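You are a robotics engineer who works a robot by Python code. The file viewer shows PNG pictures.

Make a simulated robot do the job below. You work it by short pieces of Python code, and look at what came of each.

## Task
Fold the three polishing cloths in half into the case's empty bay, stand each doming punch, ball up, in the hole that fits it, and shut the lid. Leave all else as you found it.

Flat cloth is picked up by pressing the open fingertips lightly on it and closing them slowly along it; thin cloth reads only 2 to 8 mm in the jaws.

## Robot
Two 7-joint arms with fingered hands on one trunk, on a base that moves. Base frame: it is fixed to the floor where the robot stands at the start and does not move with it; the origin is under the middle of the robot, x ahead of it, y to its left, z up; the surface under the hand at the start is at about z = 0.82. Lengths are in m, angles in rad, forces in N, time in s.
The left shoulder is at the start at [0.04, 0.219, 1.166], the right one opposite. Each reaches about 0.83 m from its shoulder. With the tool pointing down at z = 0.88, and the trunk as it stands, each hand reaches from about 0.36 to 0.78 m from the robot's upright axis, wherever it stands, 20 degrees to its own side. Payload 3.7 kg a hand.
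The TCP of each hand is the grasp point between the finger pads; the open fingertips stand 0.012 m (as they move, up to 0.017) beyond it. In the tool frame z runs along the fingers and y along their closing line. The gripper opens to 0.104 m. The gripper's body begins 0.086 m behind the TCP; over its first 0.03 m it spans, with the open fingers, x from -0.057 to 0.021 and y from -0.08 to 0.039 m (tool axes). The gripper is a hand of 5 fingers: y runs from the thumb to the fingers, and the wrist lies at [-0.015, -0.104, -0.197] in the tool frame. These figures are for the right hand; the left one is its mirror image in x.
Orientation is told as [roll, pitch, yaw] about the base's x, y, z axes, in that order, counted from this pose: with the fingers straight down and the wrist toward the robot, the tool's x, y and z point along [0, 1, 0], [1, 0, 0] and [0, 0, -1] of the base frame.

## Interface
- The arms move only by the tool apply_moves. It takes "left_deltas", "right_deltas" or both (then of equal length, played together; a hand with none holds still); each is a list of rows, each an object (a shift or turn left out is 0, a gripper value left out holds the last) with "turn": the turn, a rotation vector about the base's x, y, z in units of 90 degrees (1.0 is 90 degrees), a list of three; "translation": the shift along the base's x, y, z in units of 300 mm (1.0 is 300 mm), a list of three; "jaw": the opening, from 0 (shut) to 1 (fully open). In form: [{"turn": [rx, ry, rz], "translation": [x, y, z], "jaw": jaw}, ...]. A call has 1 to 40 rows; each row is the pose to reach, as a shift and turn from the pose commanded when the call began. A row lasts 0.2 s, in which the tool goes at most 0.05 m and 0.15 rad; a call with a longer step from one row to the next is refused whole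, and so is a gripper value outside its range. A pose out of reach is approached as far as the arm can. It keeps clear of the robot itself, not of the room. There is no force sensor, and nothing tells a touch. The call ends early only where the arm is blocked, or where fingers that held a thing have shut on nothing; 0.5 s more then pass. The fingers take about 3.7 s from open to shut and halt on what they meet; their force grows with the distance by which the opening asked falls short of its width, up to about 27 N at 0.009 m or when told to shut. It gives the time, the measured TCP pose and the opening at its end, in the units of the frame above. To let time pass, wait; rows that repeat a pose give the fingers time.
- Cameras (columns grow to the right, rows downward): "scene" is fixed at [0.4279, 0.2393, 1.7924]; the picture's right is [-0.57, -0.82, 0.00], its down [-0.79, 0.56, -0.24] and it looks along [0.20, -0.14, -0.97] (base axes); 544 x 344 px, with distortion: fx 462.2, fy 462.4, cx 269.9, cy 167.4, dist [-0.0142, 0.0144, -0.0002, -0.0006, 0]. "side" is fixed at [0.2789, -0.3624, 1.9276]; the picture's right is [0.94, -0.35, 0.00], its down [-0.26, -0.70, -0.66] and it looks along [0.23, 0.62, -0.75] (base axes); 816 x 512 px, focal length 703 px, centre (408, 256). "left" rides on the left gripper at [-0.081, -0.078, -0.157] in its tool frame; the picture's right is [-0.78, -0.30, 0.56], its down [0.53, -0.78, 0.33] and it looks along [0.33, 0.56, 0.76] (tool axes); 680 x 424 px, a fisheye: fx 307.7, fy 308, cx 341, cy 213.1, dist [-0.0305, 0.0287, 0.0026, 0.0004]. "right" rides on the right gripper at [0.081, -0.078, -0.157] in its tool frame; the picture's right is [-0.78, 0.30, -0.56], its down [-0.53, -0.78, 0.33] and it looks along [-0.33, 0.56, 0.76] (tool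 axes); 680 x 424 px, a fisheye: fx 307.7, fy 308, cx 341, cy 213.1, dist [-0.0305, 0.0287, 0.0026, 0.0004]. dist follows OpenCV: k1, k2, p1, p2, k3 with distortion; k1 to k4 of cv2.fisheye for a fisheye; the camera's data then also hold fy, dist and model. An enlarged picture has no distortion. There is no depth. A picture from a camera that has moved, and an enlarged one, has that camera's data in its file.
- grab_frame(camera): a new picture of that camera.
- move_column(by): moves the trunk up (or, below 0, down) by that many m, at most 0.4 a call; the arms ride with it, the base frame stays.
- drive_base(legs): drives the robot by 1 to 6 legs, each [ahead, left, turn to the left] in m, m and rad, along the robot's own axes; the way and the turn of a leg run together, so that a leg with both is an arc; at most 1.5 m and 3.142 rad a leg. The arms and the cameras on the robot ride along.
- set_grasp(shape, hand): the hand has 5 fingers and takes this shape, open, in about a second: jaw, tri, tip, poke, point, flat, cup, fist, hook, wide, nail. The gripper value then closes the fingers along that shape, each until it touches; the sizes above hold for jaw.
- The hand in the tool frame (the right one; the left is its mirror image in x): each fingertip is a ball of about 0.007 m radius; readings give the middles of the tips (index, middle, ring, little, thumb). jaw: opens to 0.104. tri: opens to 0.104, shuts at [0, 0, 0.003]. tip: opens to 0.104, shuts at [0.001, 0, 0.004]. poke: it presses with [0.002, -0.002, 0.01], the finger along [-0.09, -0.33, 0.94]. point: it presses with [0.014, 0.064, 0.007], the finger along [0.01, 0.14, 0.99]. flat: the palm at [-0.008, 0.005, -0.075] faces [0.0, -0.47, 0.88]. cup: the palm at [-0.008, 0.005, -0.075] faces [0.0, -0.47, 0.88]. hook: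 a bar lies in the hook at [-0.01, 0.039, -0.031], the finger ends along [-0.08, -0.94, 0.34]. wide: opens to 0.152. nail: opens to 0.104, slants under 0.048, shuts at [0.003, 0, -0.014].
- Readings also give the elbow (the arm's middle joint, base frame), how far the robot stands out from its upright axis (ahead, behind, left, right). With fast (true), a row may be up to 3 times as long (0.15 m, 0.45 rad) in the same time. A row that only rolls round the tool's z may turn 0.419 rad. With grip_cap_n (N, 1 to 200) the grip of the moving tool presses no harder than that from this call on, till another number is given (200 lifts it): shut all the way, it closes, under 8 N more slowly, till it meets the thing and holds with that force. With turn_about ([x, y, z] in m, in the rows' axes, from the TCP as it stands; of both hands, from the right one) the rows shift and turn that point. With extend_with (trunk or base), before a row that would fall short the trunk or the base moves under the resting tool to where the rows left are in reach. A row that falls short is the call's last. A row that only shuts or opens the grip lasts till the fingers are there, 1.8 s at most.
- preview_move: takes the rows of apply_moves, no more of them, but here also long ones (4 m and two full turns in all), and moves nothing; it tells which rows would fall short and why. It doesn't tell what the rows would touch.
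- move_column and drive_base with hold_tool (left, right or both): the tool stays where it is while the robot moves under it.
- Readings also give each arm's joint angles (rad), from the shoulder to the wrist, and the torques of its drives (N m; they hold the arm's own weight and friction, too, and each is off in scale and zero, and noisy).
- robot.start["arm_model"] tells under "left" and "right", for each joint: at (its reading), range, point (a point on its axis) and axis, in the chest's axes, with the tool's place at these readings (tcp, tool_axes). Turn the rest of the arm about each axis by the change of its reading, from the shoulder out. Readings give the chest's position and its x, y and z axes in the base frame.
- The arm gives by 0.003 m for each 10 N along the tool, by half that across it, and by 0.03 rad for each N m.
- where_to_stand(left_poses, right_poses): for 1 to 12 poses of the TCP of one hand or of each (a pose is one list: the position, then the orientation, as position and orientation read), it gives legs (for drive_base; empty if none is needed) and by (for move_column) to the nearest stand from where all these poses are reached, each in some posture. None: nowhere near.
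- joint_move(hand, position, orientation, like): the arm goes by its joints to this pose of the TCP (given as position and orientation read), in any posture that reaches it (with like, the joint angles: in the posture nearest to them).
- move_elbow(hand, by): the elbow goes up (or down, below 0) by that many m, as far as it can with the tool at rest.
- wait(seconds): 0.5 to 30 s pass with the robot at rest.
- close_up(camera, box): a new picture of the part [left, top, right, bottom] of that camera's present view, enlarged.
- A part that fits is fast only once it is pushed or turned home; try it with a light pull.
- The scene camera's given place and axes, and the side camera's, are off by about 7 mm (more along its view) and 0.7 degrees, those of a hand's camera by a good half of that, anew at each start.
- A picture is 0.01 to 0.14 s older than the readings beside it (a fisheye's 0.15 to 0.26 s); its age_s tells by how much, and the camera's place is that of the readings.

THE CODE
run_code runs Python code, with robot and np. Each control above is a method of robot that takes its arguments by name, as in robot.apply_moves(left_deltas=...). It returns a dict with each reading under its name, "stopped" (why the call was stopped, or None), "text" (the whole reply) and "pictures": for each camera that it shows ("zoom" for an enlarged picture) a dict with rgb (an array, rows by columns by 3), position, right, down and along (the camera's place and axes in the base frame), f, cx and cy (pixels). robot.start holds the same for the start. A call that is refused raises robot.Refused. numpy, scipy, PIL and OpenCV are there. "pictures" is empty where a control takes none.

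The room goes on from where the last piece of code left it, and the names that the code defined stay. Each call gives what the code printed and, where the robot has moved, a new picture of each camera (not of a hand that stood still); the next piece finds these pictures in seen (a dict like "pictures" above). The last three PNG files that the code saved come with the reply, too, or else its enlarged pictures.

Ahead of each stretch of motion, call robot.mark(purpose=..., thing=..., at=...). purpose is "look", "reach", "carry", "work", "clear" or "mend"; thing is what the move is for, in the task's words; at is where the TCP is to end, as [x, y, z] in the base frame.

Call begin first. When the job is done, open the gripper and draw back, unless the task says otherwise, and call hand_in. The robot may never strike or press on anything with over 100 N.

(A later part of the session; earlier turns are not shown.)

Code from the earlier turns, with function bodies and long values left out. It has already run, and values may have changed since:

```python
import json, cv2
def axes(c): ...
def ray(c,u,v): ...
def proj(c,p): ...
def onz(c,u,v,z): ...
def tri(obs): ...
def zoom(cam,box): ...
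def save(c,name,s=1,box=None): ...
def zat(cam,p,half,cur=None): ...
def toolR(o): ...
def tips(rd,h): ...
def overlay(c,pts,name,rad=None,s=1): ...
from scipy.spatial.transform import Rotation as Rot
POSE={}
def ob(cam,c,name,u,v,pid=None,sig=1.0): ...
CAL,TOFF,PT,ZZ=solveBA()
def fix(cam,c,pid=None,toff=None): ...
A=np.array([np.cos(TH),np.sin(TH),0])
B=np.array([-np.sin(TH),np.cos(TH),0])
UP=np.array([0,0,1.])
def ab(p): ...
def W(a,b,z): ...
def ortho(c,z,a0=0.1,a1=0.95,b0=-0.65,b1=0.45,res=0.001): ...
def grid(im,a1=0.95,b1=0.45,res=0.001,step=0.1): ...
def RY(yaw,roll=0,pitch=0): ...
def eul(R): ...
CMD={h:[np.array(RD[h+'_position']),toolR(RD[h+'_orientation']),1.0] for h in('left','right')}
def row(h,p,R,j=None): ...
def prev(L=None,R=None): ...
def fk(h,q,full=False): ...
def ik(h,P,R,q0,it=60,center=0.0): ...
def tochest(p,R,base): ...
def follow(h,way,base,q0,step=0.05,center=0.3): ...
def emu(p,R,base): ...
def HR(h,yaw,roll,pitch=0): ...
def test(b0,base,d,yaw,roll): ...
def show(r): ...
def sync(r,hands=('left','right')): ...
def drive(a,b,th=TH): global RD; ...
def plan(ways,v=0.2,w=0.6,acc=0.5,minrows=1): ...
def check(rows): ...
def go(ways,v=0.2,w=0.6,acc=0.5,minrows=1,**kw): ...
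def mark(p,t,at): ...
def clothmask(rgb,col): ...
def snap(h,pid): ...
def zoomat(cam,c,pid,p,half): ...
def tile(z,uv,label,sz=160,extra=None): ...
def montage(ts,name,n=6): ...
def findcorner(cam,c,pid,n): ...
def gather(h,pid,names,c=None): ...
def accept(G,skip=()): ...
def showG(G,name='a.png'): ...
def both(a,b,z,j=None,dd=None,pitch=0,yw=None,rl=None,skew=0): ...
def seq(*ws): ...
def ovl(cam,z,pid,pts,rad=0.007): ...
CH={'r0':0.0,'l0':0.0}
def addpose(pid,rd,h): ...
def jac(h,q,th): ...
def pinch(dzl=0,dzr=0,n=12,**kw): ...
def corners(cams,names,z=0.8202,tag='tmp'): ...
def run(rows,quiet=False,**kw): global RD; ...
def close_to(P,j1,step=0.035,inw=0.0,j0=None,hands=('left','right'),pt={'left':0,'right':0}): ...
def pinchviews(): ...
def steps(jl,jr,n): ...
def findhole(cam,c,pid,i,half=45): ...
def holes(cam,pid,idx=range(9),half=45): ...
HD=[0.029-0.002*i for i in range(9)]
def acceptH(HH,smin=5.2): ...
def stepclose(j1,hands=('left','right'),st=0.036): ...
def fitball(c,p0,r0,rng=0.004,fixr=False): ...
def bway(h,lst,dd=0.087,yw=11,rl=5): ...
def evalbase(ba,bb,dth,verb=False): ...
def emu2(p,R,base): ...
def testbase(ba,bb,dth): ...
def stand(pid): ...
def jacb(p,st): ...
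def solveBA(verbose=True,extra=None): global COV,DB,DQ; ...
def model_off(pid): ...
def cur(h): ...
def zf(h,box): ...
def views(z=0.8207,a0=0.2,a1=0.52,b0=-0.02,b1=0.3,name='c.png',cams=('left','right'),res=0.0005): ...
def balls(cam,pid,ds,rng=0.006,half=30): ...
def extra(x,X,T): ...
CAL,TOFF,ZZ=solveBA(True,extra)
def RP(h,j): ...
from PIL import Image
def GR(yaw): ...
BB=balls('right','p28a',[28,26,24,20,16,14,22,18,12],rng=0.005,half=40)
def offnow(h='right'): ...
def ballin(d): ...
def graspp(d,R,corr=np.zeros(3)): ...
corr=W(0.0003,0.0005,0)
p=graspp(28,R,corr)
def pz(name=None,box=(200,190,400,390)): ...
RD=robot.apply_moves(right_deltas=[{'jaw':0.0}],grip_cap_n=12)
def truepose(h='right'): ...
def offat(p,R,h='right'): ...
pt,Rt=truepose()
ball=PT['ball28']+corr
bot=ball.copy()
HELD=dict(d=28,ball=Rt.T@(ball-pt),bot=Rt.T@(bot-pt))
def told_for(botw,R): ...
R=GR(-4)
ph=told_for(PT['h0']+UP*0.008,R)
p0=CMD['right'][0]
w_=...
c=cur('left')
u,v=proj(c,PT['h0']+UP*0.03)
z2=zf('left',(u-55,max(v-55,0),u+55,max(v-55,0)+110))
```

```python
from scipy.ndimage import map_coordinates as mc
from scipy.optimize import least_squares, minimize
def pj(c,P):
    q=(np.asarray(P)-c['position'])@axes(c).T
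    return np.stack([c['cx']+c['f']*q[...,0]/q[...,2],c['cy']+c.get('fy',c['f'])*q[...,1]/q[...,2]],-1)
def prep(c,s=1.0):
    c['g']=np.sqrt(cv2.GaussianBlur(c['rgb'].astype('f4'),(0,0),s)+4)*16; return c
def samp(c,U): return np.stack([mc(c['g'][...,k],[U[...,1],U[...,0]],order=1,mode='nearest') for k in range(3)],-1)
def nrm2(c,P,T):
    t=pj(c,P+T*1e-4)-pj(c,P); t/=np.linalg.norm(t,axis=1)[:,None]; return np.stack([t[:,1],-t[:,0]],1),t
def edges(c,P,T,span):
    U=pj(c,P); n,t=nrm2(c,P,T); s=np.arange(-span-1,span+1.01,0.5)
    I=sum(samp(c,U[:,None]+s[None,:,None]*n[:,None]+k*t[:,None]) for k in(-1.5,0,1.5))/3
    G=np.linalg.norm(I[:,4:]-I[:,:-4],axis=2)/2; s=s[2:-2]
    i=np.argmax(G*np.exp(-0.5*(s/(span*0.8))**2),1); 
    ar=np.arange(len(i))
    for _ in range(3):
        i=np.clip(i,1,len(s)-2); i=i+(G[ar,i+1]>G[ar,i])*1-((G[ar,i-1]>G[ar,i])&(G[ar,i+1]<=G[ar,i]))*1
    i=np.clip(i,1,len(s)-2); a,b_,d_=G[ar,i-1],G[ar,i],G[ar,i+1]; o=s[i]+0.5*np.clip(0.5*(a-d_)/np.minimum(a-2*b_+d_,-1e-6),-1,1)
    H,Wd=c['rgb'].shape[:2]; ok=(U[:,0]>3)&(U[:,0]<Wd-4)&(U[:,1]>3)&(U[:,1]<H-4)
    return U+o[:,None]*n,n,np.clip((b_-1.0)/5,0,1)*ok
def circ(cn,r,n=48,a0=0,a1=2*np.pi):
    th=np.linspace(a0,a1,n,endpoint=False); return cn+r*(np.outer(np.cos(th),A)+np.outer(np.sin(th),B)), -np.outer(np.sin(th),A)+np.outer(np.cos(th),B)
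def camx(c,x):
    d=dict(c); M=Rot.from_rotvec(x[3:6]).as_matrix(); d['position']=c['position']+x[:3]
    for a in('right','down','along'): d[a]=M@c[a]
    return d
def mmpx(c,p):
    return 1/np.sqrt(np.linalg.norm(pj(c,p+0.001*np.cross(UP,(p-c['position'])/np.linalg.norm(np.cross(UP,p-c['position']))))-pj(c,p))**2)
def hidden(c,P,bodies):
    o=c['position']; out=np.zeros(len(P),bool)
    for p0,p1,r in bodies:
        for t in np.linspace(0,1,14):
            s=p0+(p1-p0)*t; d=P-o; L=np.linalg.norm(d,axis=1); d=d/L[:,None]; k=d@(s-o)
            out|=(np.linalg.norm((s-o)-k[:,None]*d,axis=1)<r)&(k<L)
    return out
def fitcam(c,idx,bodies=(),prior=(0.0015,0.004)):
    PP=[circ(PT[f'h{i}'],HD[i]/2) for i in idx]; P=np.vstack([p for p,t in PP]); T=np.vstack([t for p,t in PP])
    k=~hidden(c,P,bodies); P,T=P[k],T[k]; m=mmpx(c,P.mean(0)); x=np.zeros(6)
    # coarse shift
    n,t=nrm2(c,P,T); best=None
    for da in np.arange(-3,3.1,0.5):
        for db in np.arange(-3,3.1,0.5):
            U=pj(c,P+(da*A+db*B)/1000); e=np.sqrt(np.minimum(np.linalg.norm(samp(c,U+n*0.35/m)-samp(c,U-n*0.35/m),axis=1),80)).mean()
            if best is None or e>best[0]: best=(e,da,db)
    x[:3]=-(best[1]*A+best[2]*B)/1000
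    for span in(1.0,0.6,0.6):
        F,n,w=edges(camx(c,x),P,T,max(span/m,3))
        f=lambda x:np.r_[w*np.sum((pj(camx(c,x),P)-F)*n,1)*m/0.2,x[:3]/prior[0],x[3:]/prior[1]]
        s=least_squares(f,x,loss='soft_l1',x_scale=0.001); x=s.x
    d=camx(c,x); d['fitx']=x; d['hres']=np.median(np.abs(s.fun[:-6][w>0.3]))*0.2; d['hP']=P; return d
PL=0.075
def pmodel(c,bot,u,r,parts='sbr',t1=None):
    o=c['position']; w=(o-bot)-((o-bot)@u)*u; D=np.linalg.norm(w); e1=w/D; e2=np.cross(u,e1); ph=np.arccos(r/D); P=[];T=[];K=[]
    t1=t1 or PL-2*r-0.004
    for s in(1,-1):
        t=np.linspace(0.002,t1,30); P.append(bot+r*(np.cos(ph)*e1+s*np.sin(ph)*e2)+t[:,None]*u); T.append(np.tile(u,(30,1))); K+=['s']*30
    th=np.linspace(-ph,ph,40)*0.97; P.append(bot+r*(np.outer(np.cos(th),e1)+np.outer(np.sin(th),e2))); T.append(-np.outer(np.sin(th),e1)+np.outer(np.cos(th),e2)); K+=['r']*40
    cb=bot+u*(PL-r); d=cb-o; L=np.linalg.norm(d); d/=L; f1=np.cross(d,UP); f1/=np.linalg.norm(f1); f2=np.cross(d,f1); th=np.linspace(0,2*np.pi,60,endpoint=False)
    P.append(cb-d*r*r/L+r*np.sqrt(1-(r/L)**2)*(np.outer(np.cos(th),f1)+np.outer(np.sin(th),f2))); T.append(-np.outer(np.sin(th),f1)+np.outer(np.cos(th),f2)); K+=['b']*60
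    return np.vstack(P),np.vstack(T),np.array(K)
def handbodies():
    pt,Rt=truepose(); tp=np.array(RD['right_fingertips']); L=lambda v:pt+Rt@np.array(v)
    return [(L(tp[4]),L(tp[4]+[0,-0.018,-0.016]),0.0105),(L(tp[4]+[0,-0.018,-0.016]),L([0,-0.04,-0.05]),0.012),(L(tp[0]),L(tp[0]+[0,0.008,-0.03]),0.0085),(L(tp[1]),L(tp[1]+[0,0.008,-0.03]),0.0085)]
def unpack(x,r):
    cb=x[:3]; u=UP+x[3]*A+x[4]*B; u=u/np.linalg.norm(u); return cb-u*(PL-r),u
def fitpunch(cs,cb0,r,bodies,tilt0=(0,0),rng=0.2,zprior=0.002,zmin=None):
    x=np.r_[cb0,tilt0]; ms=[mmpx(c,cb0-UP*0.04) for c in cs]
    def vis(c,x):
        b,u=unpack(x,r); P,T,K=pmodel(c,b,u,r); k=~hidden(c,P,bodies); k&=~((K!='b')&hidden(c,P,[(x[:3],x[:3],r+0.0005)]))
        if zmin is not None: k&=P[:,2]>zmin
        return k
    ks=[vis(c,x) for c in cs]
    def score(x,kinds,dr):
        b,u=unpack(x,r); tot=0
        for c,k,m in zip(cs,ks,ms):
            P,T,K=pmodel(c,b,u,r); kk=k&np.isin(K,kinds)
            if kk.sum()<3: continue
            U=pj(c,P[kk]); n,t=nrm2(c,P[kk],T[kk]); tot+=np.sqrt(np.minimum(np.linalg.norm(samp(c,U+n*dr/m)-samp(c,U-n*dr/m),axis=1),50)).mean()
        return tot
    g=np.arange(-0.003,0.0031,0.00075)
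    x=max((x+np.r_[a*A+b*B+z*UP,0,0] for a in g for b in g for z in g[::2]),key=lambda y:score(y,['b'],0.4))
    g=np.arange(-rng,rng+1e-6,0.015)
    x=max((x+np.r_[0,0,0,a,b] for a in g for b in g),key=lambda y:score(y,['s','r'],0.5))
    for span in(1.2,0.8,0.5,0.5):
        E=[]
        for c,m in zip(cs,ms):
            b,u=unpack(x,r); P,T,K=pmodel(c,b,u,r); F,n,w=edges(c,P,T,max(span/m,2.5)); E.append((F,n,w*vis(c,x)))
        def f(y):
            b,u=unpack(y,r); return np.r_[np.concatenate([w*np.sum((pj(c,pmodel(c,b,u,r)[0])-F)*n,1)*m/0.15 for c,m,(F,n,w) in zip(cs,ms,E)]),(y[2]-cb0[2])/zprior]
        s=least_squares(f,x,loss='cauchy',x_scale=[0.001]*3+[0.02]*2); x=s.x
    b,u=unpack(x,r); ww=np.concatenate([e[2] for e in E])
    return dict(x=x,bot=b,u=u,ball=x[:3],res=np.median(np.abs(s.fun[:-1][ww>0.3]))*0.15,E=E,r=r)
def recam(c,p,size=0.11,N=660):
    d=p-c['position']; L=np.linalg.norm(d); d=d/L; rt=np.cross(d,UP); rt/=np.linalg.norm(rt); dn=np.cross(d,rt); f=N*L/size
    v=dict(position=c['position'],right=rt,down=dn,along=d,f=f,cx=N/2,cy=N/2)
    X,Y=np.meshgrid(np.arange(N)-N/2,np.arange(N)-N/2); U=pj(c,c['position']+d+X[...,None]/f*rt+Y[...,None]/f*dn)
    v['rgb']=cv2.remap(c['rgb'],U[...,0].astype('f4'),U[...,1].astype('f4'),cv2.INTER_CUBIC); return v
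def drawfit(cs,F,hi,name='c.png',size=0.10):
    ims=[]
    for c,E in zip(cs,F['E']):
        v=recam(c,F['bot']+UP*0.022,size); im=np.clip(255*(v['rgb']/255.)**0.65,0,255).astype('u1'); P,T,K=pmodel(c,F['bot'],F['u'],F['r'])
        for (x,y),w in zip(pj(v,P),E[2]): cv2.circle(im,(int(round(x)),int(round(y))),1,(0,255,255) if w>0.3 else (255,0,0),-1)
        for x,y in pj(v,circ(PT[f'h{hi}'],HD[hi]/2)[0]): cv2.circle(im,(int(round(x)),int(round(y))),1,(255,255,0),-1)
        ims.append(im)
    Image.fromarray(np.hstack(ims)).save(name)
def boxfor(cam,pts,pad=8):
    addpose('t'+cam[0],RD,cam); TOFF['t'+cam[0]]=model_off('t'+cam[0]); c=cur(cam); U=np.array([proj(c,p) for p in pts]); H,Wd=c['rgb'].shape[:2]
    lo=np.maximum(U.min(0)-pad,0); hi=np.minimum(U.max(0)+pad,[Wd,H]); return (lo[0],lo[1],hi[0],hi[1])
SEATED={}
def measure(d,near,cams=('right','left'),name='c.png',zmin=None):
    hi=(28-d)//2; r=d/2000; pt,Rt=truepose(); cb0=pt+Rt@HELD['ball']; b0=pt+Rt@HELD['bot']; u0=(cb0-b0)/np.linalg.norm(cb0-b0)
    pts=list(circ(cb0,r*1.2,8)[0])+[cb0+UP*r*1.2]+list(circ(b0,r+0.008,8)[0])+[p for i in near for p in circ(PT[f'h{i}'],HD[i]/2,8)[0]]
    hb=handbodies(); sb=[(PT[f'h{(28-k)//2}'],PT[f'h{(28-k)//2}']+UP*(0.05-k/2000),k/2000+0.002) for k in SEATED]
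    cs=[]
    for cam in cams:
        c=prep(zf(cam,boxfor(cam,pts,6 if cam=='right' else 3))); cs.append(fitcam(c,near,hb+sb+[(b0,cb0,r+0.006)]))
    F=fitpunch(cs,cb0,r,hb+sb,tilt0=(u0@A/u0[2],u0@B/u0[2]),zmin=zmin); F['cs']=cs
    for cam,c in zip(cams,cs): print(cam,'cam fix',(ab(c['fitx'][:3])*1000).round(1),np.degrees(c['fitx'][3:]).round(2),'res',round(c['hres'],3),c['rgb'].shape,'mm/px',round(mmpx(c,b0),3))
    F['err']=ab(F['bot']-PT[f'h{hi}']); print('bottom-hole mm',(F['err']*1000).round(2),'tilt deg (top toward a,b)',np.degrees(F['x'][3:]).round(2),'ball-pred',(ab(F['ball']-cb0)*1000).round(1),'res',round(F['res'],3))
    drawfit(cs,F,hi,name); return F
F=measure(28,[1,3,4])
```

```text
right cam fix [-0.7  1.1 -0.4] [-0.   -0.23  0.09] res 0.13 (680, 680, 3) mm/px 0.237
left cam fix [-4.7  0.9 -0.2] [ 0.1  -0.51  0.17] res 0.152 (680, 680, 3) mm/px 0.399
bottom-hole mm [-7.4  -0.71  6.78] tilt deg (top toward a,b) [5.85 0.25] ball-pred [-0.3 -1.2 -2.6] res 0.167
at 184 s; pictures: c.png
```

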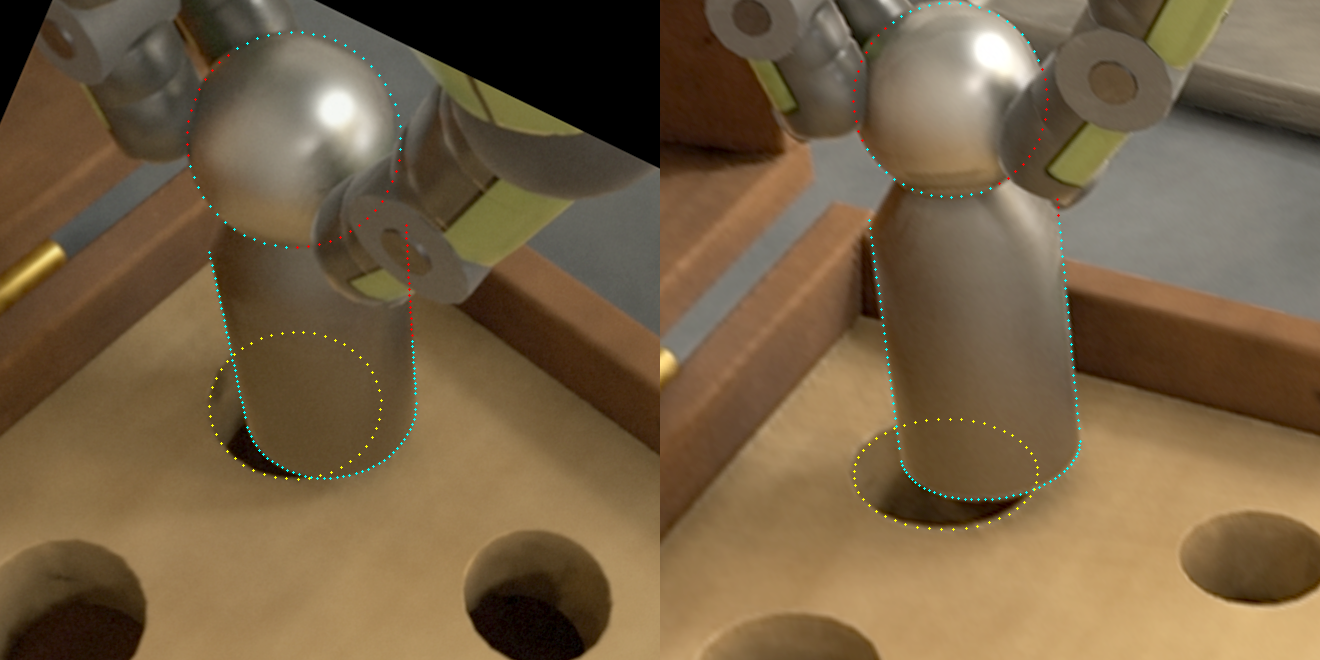

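```python
def fitcam(c,idx,bodies=(),prior=(0.0007,0.003)):
    PP=[circ(PT[f'h{i}'],HD[i]/2) for i in idx]; P=np.vstack([p for p,t in PP]); T=np.vstack([t for p,t in PP])
    k=~hidden(c,P,bodies); P,T=P[k],T[k]; N=np.cross(T,UP); m=mmpx(c,P.mean(0)); x=np.zeros(7); x[6]=HRB
    n,t=nrm2(c,P,T); best=None
    for da in np.arange(-3,3.1,0.5):
        for db in np.arange(-3,3.1,0.5):
            U=pj(c,P+(da*A+db*B)/1000); e=np.sqrt(np.minimum(np.linalg.norm(samp(c,U+n*0.35/m)-samp(c,U-n*0.35/m),axis=1),80)).mean()
            if best is None or e>best[0]: best=(e,da,db)
    x[:3]=-(best[1]*A+best[2]*B)/1000
    for span in(1.0,0.6,0.6):
        F,n,w=edges(camx(c,x),P+N*x[6],T,max(span/m,3))
        f=lambda x:np.r_[0.5*w*np.tanh(np.sum((pj(camx(c,x),P+N*x[6])-F)*n,1)*m/0.4)*2,x[:3]/prior[0],x[3:6]/prior[1],(x[6]-HRB)/0.0002]
        s=least_squares(f,x,x_scale=0.001); x=s.x
    d=camx(c,x); d['fitx']=x; d['hres']=np.median(np.abs(s.fun[:-7][w>0.6]))*0.4; d['hP']=P; return d
HRB=0.0
def measure(d,near,cams=('right','left'),name='c.png',zmin=None,rng=0.2):
    hi=(28-d)//2; r=d/2000; pt,Rt=truepose(); cb0=pt+Rt@HELD['ball']; b0=pt+Rt@HELD['bot']; u0=(cb0-b0)/np.linalg.norm(cb0-b0)
    pts=list(circ(cb0,r*1.2,8)[0])+[cb0+UP*r*1.2]+list(circ(b0,r+0.008,8)[0])+[p for i in near for p in circ(PT[f'h{i}'],HD[i]/2,8)[0]]
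    hb=handbodies(); sb=[(PT[f'h{(28-k)//2}'],PT[f'h{(28-k)//2}']+UP*(0.05-k/2000),k/2000+0.002) for k in SEATED]
    cs=[]
    for cam in cams:
        c=prep(zf(cam,boxfor(cam,pts,6 if cam=='right' else 3))); cs.append(fitcam(c,near,hb+sb+[(b0,cb0,r+0.006)]))
    F=fitpunch(cs,cb0,r,hb+sb,tilt0=(u0@A/u0[2],u0@B/u0[2]),zmin=zmin,rng=rng); F['cs']=cs
    for cam,c in zip(cams,cs): print(cam,'cam fix',(ab(c['fitx'][:3])*1000).round(1),np.degrees(c['fitx'][3:6]).round(2),'dr',round(c['fitx'][6]*1000,2),'res',round(c['hres'],3),'mm/px',round(mmpx(c,b0),3))
    F['err']=ab(F['bot']-PT[f'h{hi}']); print('bottom-hole mm',(F['err']*1000).round(2),'tilt deg (top toward a,b)',np.degrees(F['x'][3:]).round(2),'ball-pred',(ab(F['ball']-cb0)*1000).round(1),'res',round(F['res'],3))
    F['p']=np.array(RD['right_position']); F['R']=toolR(RD['right_orientation'])
    drawfit(cs,F,hi,name); return F
def adopt(F):
    pt,Rt=truepose(); HELD['ball']=Rt.T@(F['ball']-pt); HELD['bot']=Rt.T@(F['bot']-pt)
def aim(F,d,height,tilt=(0,0),shift=(0,0),keep=1.0):
    "commanded pose that brings the foot to the hole at this height, axis upright; keep: how much of the present lag is taken to stay"
    hi=(28-d)//2; ut=UP+np.radians(tilt[0])*A+np.radians(tilt[1])*B; ut/=np.linalg.norm(ut); ax=np.cross(F['u'],ut); M=Rot.from_rotvec(ax/max(np.linalg.norm(ax),1e-9)*np.arcsin(np.linalg.norm(ax))).as_matrix()
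    tgt=PT[f'h{hi}']+UP*height+shift[0]*A+shift[1]*B
    p=tgt+M@(F['p']-F['bot']); R=M@F['R']
    lagp=CMD['right'][0]-F['p']; lagR=Rot.from_matrix(CMD['right'][1]@F['R'].T).as_rotvec()
    return p+keep*lagp,Rot.from_rotvec(keep*lagR).as_matrix()@R
adopt(F)
F=measure(28,[1,2,3,4,5,6,7],rng=0.03); adopt(F)
p,R=aim(F,28,0.0022,keep=0.7); print(ab(p)-ab(CMD['right'][0]))
go({'right':[(p+UP*0.002,R,None),(p,R,None)]},v=0.03,w=0.25); print(RD['right_fingertips'])
F=measure(28,[1,2,3,4,5,6,7],rng=0.045)
```

```text
right cam fix [ 0.1  0.6 -0.7] [ 0.   -0.03  0.06] dr -0.25 res 0.073 mm/px 0.396
left cam fix [-0.9 -0.2 -0.2] [ 0.01 -0.05 -0.04] dr -0.22 res 0.072 mm/px 0.423
bottom-hole mm [-7.28 -0.6   6.38] tilt deg (top toward a,b) [6.25 0.11] ball-pred [ 0.5 -0.  -0.4] res 0.175
[-0.      0.0007 -0.0039]
t=185.2 stop=None base=[0.0551, -0.1111, 0.37] chest=[0.0538, -0.1067, 1.1705]
 left: ab=[0.6109 0.2165 0.9649] d=[ 0.9304  0.5057 -0.1   ] dR=[0.02 0.   0.09] open=0.0392 q=[1.395, 0.93, -1.321, 1.384, 1.384, -1.005, 0.243] tq=[15.77, 0.7, 8.63, 0.19, -0.24, 0.85, 0.01]
 right: ab=[ 0.6673 -0.1629  0.9227] d=[-0.436   0.3031  0.5262] dR=[ 0.03 -0.06  0.  ] open=0.0192 q=[1.468, 0.394, -1.681, 1.454, -2.553, 1.171, -1.674] tq=[21.69, 1.56, 7.37, 0.04, -1.83, -0.36, 0.08]
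[[0.0074, 0.0136, 0.0043], [-0.0089, 0.0171, 0.0038], [-0.0249, -0.0047, -0.0652], [-0.0368, -0.0063, -0.0703], [0.0009, -0.0183, 0.0034]]
right cam fix [-0.1 -0.5  0.8] [-0.12 -0.13  0.  ] dr -0.23 res 0.078 mm/px 0.415
left cam fix [-0.9 -0.1 -0.1] [ 0.01 -0.04 -0.03] dr -0.22 res 0.072 mm/px 0.445
bottom-hole mm [-0.69 -2.14  2.64] tilt deg (top toward a,b) [ 0.16 -0.12] ball-pred [-0.4 -2.1  0.9] res 0.21
at 185 s; pictures: scene, right, side, c.png
```

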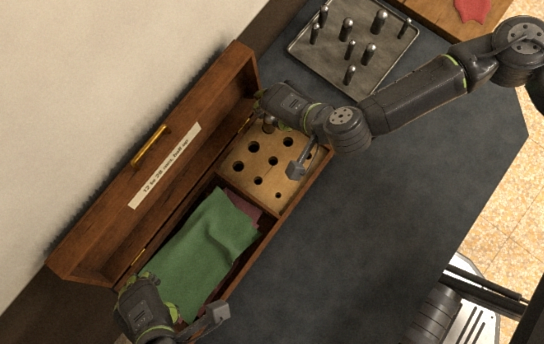

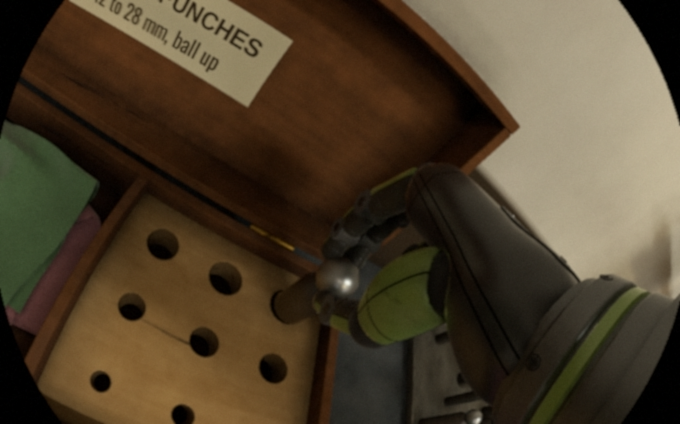

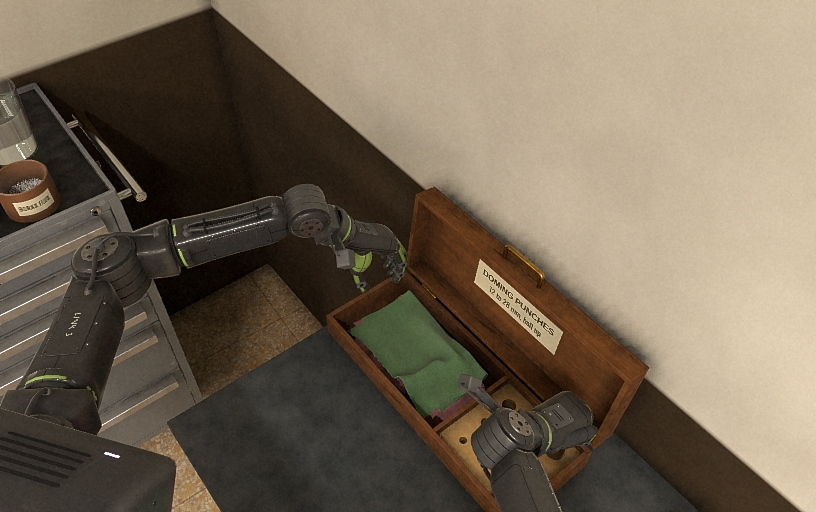

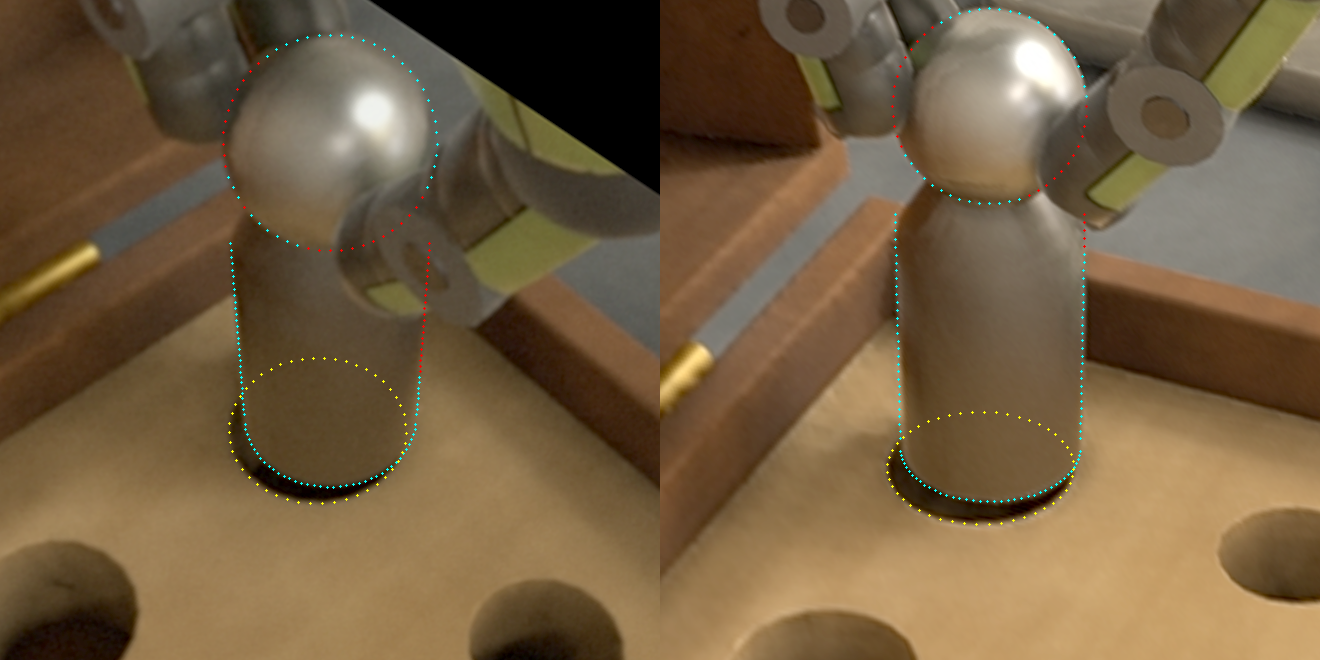

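```python
def prep(c,s=1.0):
    c['g']=cv2.GaussianBlur(c['rgb'].astype('f4'),(0,0),s); return c
def pmodel(c,bot,u,r,dr=0,db=0,dl=0):
    rb=r+db; r0=r; r=r+dr
    o=c['position']; w=(o-bot)-((o-bot)@u)*u; D=np.linalg.norm(w); e1=w/D; e2=np.cross(u,e1); ph=np.arccos(r/D); P=[];T=[];K=[]
    t1=PL-2*r0*1.25-0.003
    for s in(1,-1):
        t=np.linspace(0.003,t1,30); P.append(bot+r*(np.cos(ph)*e1+s*np.sin(ph)*e2)+t[:,None]*u); T.append(np.tile(u,(30,1))); K+=['s']*30
    th=np.linspace(-ph,ph,40)*0.9; P.append(bot+dl*u+r*(np.outer(np.cos(th),e1)+np.outer(np.sin(th),e2))); T.append(-np.outer(np.sin(th),e1)+np.outer(np.cos(th),e2)); K+=['r']*40
    cb=bot+u*(PL-r0); r=rb; d=cb-o; L=np.linalg.norm(d); d/=L; f1=np.cross(d,UP); f1/=np.linalg.norm(f1); f2=np.cross(d,f1); th=np.linspace(0,2*np.pi,60,endpoint=False)
    P.append(cb-d*r*r/L+r*np.sqrt(1-(r/L)**2)*(np.outer(np.cos(th),f1)+np.outer(np.sin(th),f2))); T.append(-np.outer(np.sin(th),f1)+np.outer(np.cos(th),f2)); K+=['b']*60
    return np.vstack(P),np.vstack(T),np.array(K)
SH=np.zeros(3); SHS=np.array([0.0003,0.0003,0.001])
def fitpunch(cs,cb0,r,bodies,tilt0=(0,0),rng=0.2,zprior=0.002,zmin=None):
    x=np.r_[cb0,tilt0,SH]; ms=[mmpx(c,cb0-UP*0.04) for c in cs]
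    mod=lambda c,x:pmodel(c,*unpack(x,r),r,*x[5:])
    def vis(c,x):
        P,T,K=mod(c,x); k=~hidden(c,P,bodies); k&=~((K!='b')&hidden(c,P,[(x[:3],x[:3],r+0.0005)]))
        if zmin is not None: k&=P[:,2]>zmin
        return k
    ks=[vis(c,x) for c in cs]
    def score(x,kinds,dr):
        tot=0
        for c,k,m in zip(cs,ks,ms):
            P,T,K=mod(c,x); kk=k&np.isin(K,kinds)
            if kk.sum()<3: continue
            U=pj(c,P[kk]); n,t=nrm2(c,P[kk],T[kk]); tot+=np.sqrt(np.minimum(np.linalg.norm(samp(c,U+n*dr/m)-samp(c,U-n*dr/m),axis=1),40)).mean()
        return tot
    g=np.arange(-0.003,0.0031,0.00075)
    x=max((x+np.r_[a*A+b*B+z*UP,np.zeros(5)] for a in g for b in g for z in np.arange(-0.0045,0.0031,0.0015)),key=lambda y:score(y,['b'],0.4))
    g=np.arange(-rng,rng+1e-6,0.015)
    x=max((x+np.r_[0,0,0,a,b,0,0,0] for a in g for b in g),key=lambda y:score(y,['s','r'],0.5))
    for span in(1.4,1.0,0.8,0.8):
        E=[]
        for c,m in zip(cs,ms):
            P,T,K=mod(c,x); F,n,w=edges(c,P,T,max(span/m,2.5)); E.append((F,n,w*vis(c,x),K))
        def f(y):
            return np.r_[np.concatenate([w*np.sum((pj(c,mod(c,y)[0])-F)*n,1)*m/0.15 for c,m,(F,n,w,K) in zip(cs,ms,E)]),(y[2]-cb0[2])/zprior,(y[5:]-SH)/SHS]
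        s=least_squares(f,x,loss='cauchy',x_scale=[0.001]*3+[0.02]*2+[0.001]*3); x=s.x
    b,u=unpack(x,r); ww=np.concatenate([e[2] for e in E])
    return dict(x=x[:5],sh=x[5:],bot=b,u=u,ball=x[:3],res=np.median(np.abs(s.fun[:-4][ww>0.3]))*0.15,E=E,r=r,fun=s.fun)
def drawfit(cs,F,hi,name='c.png',size=0.10):
    ims=[]
    for c,E in zip(cs,F['E']):
        v=recam(c,F['bot']+UP*0.03,size); im=np.clip(255*(v['rgb']/255.)**0.65,0,255).astype('u1'); P,T,K=pmodel(c,F['bot'],F['u'],F['r'],*F['sh'])
        for (x,y),w in zip(pj(v,P),E[2]): cv2.circle(im,(int(round(x)),int(round(y))),1,(0,255,255) if w>0.3 else (255,0,0),-1)
        for x,y in pj(v,circ(PT[f'h{hi}'],HD[hi]/2)[0]): cv2.circle(im,(int(round(x)),int(round(y))),1,(255,255,0),-1)
        ims.append(im)
    Image.fromarray(np.hstack(ims)).save(name)
for near in ([1,2,3,4,5,6,7],[1,3,4]):
    F=measure(28,near,rng=0.045); print(F['sh']*1000)
```

```text
right cam fix [-0.1 -0.6  1. ] [-0.1  -0.12  0.01] dr -0.12 res 0.067 mm/px 0.415
left cam fix [-0.8 -0.1  0. ] [ 0.02 -0.02 -0.04] dr -0.11 res 0.062 mm/px 0.445
bottom-hole mm [-0.93 -1.89  3.87] tilt deg (top toward a,b) [-0.27  0.72] ball-pred [-1.1 -1.   2.1] res 0.151
[-0.2783 -0.5086 -0.8082]
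right cam fix [-0.  -0.5  0.7] [-0.12 -0.14  0.03] dr -0.09 res 0.042 mm/px 0.24
left cam fix [-0.4 -0.1 -0. ] [-0.01  0.01 -0.05] dr -0.13 res 0.057 mm/px 0.411
bottom-hole mm [-0.85 -2.01  3.86] tilt deg (top toward a,b) [-0.21  0.84] ball-pred [-0.9 -1.   2.1] res 0.146
[-0.2309 -0.4833 -0.8048]
at 185 s; pictures: c.png
```

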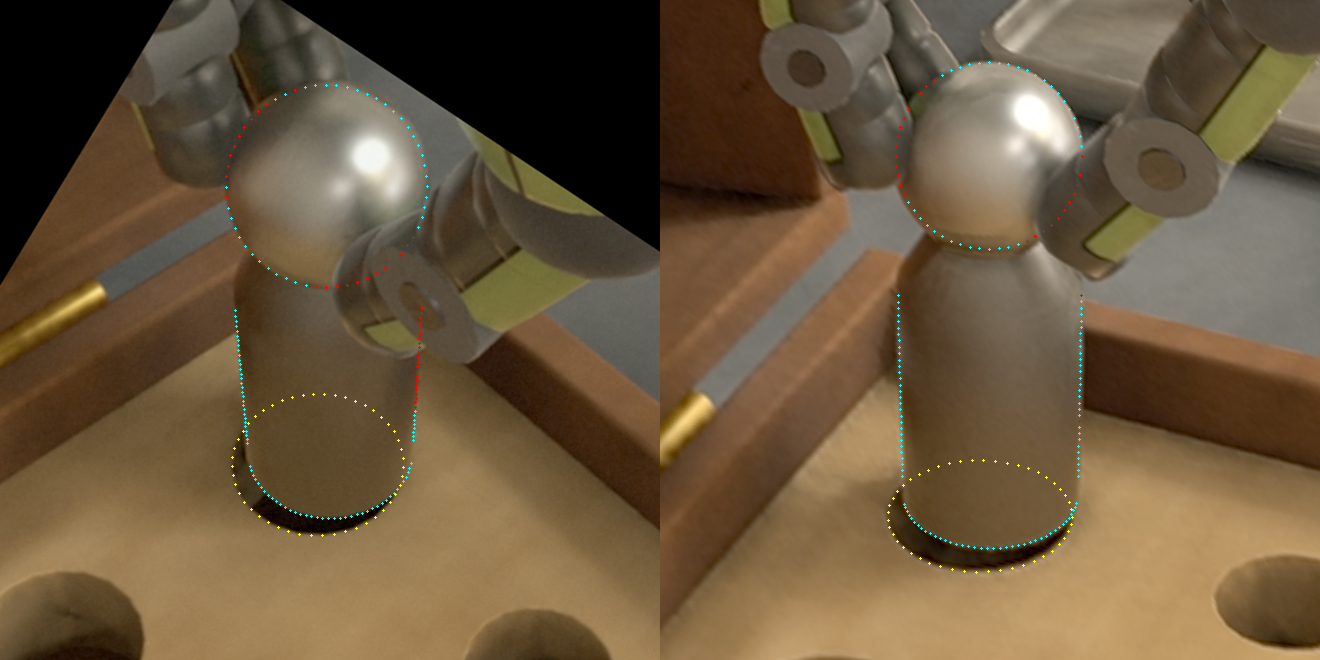

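```python
HRB=-0.0001; SH=np.array([-0.00022,-0.00045,-0.0007]); SHS=np.array([0.00015,0.0002,0.0004])
_measure=measure
def measure(d,near,**k):
    F=_measure(d,near,**k); F['bot']=F['bot']+F['u']*F['sh'][2]; F['err']=ab(F['bot']-PT[f'h{(28-d)//2}'])
    o=0; s=''
    for e in F['E']:
        fu=F['fun'][o:o+len(e[2])]*0.15; o+=len(e[2]); s+=' | '+' '.join(f"{k}:{np.median(np.abs(fu[(e[3]==k)&(e[2]>0.3)])):.2f}({((e[3]==k)&(e[2]>0.3)).sum()})" for k in 'srb' if ((e[3]==k)&(e[2]>0.3)).any())
    print('  FOOT',(F['err']*1000).round(2),'shape',(F['sh']*1000).round(2),s); return F
F=measure(28,[1,3,4],rng=0.03); adopt(F)
p,R=aim(F,28,0.0014,tilt=(0,0.4)); print(ab(p)-ab(CMD['right'][0]))
go({'right':[(p,R,None)]},v=0.01,w=0.2)
F=measure(28,[1,3,4],rng=0.03)
```

```text
right cam fix [-0.  -0.5  0.7] [-0.12 -0.14  0.03] dr -0.1 res 0.041 mm/px 0.24
left cam fix [-0.4 -0.2 -0. ] [-0.01  0.01 -0.05] dr -0.14 res 0.056 mm/px 0.411
bottom-hole mm [-0.85 -1.99  3.81] tilt deg (top toward a,b) [-0.2   0.77] ball-pred [-0.9 -1.   2.1] res 0.141
  FOOT [-0.84 -2.    3.05] shape [-0.24 -0.47 -0.76]  | s:0.04(38) r:0.14(40) b:0.23(35) | s:0.31(58) r:0.13(40) b:0.10(34)
[ 0.0011  0.0016 -0.0016]
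t=186.2 stop=None base=[0.0551, -0.1111, 0.37] chest=[0.0538, -0.1066, 1.1705]
 left: ab=[0.6109 0.2166 0.9649] d=[ 0.8657  0.6315 -0.1   ] dR=[0.02 0.   0.09] open=0.0392 q=[1.395, 0.93, -1.321, 1.384, 1.384, -1.005, 0.243] tq=[15.78, 0.73, 8.63, 0.18, -0.23, 0.85, 0.02]
 right: ab=[ 0.6689 -0.1614  0.9208] d=[0.0315 0.2274 0.2298] dR=[-0.03  0.11 -0.03] open=0.0196 q=[1.466, 0.389, -1.677, 1.438, -2.545, 1.162, -1.677] tq=[21.22, 1.2, 7.24, 0.73, -1.78, -0.42, 0.03]
right cam fix [-0.8 -0.1  0.4] [-0.08  0.06  0.03] dr -0.1 res 0.054 mm/px 0.238
left cam fix [-0.4 -0.1 -0.1] [ 0.    0.   -0.07] dr -0.14 res 0.065 mm/px 0.412
bottom-hole mm [-0.85 -0.25  1.72] tilt deg (top toward a,b) [0.18 0.79] ball-pred [-1.1  0.3 -0.2] res 0.127
  FOOT [-0.86 -0.28 -0.3 ] shape [-0.22 -0.33 -2.02]  | s:0.08(38) r:0.09(40) b:0.17(38) | s:0.14(59) r:0.08(40) b:0.23(33)
at 186 s; pictures: scene, side, c.png
```

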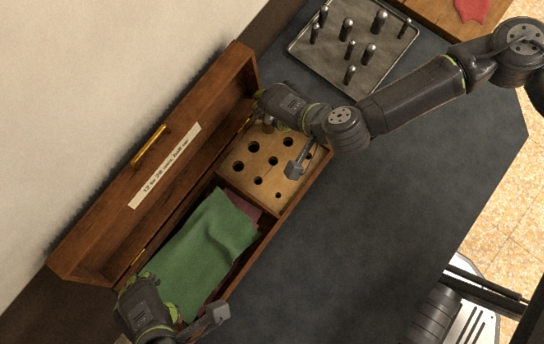

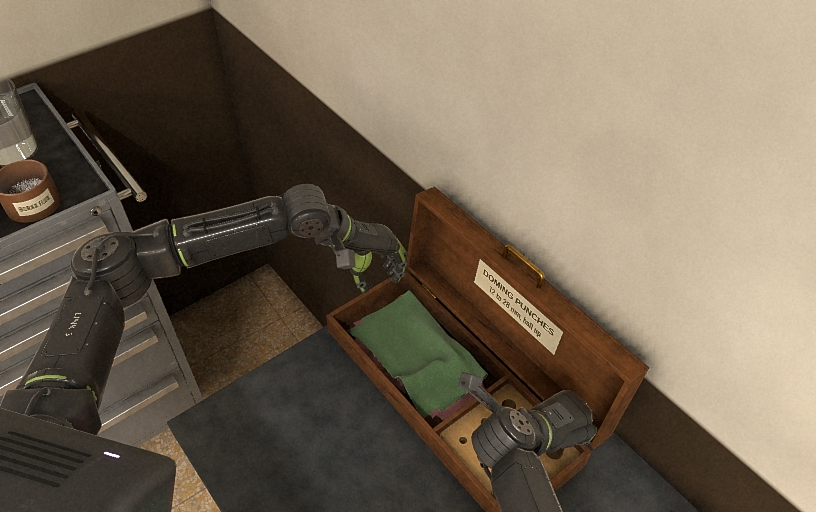

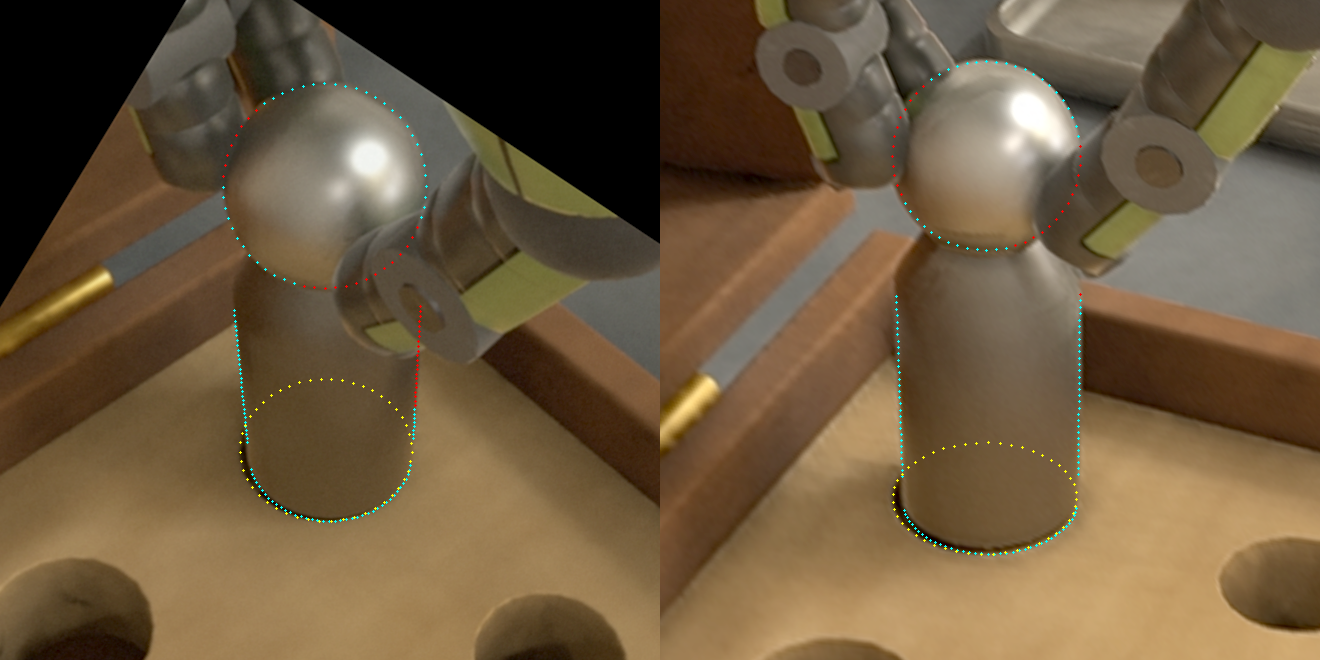

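```python
p=CMD['right'][0]
go({'right':[(p+W(0.00085,0.00025,-0.0003),None,None),(p+W(0.00095,0.0003,-0.002),None,None),(p+W(0.001,0.0003,-0.005),None,None)]},v=0.008); print(RD['right_fingertips'])
F=measure(28,[1,3,4],rng=0.03,zmin=0.858)
```

```text
t=187.8 stop=None base=[0.0551, -0.1111, 0.37] chest=[0.0537, -0.1066, 1.1705]
 left: ab=[0.6109 0.2166 0.965 ] d=[0.8657 0.6315 0.    ] dR=[0.02 0.   0.09] open=0.0392 q=[1.395, 0.93, -1.321, 1.384, 1.384, -1.005, 0.243] tq=[15.69, 0.71, 8.58, 0.1, -0.24, 0.85, 0.01]
 right: ab=[ 0.6696 -0.1608  0.9162] d=[-0.2479  0.5362  0.6298] dR=[-0.03  0.11 -0.03] open=0.0196 q=[1.457, 0.384, -1.681, 1.428, -2.552, 1.155, -1.674] tq=[21.2, 1.5, 7.14, 0.3, -1.97, -0.32, 0.01]
[[0.0074, 0.0136, 0.0043], [-0.0089, 0.0171, 0.0038], [-0.0249, -0.0047, -0.0652], [-0.0368, -0.0063, -0.0703], [0.0009, -0.0183, 0.0034]]
right cam fix [-0.3 -0.9  0.2] [-0.17 -0.05  0.02] dr -0.09 res 0.047 mm/px 0.236
left cam fix [-0.4 -0.2 -0. ] [-0.01  0.01 -0.05] dr -0.13 res 0.058 mm/px 0.422
bottom-hole mm [ 0.72 -0.84 -2.32] tilt deg (top toward a,b) [-0.01  1.48] ball-pred [-0.5 -0.2  0.4] res 0.139
  FOOT [ 0.72 -0.86 -3.02] shape [-0.23 -0.49 -0.7 ]  | s:0.12(27) b:0.23(38) | s:0.11(52) b:0.32(34)
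at 188 s; pictures: scene, right, side, c.png
```

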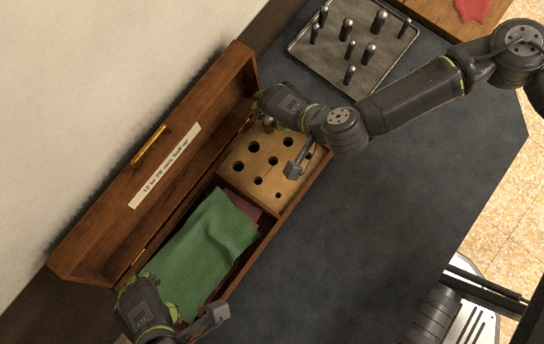

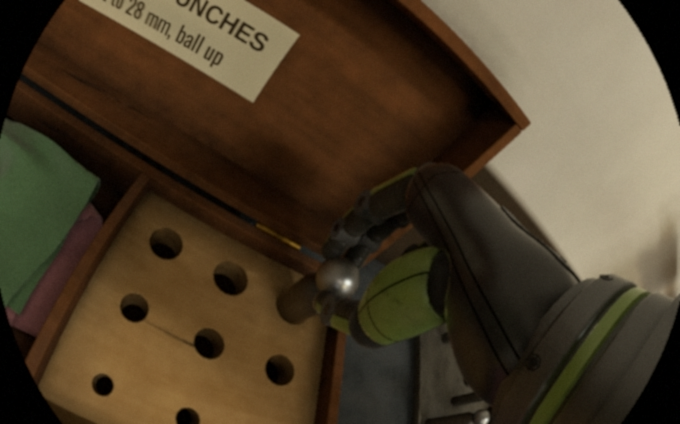

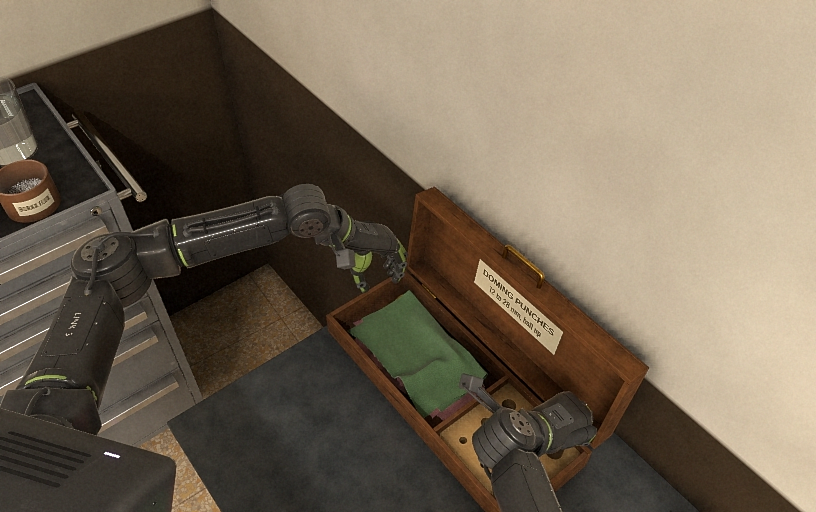

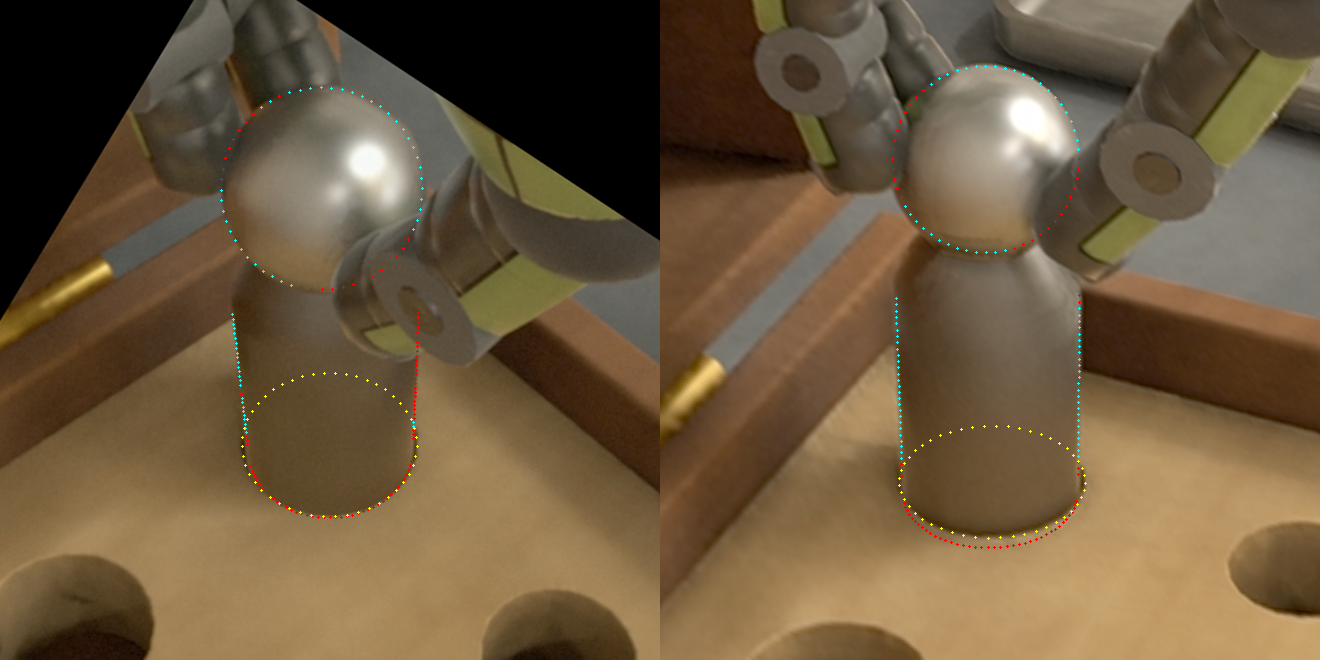

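```python
p=CMD['right'][0]; R=CMD['right'][1]
go({'right':[(p+W(-0.0004,-0.0004,-0.008),None,None),(p+W(-0.0005,-0.0005,-0.0215),None,None)]},v=0.03); print(RD['right_fingertips'])
F=measure(28,[1,3,4],rng=0.03,zmin=0.858)
```

```text
t=189.7 stop=None base=[0.0551, -0.1111, 0.37] chest=[0.0537, -0.1067, 1.1705]
 left: ab=[0.6108 0.2167 0.965 ] d=[0.7705 0.6621 0.    ] dR=[0.02 0.   0.09] open=0.0392 q=[1.395, 0.93, -1.321, 1.384, 1.384, -1.005, 0.243] tq=[15.7, 0.64, 8.64, 0.05, -0.26, 0.86, -0.01]
 right: ab=[ 0.6692 -0.1609  0.8953] d=[-0.1899  0.9681  1.2298] dR=[-0.03  0.11 -0.03] open=0.0196 q=[1.422, 0.377, -1.698, 1.408, -2.588, 1.131, -1.648] tq=[21.21, 1.57, 7.03, 0.33, -1.69, -0.42, 0.02]
[[0.0074, 0.0136, 0.0043], [-0.0089, 0.0171, 0.0038], [-0.0249, -0.0047, -0.0652], [-0.0368, -0.0063, -0.0703], [0.0009, -0.0183, 0.0034]]
right cam fix [-0.4 -0.9  0.1] [-0.13 -0.05 -0.03] dr -0.09 res 0.054 mm/px 0.221
left cam fix [-0.5 -0.3 -0.1] [ 0.01  0.01 -0.06] dr -0.13 res 0.066 mm/px 0.456
bottom-hole mm [ -0.8    0.69 -26.04] tilt deg (top toward a,b) [ 1.58 -1.58] ball-pred [ 0.1 -1.9 -2.5] res 0.191
  FOOT [ -0.82   0.71 -26.74] shape [-0.17 -0.29 -0.7 ]  | s:0.03(4) b:0.20(32) | s:0.05(13) b:0.46(34)
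at 190 s; pictures: scene, right, side, c.png
```

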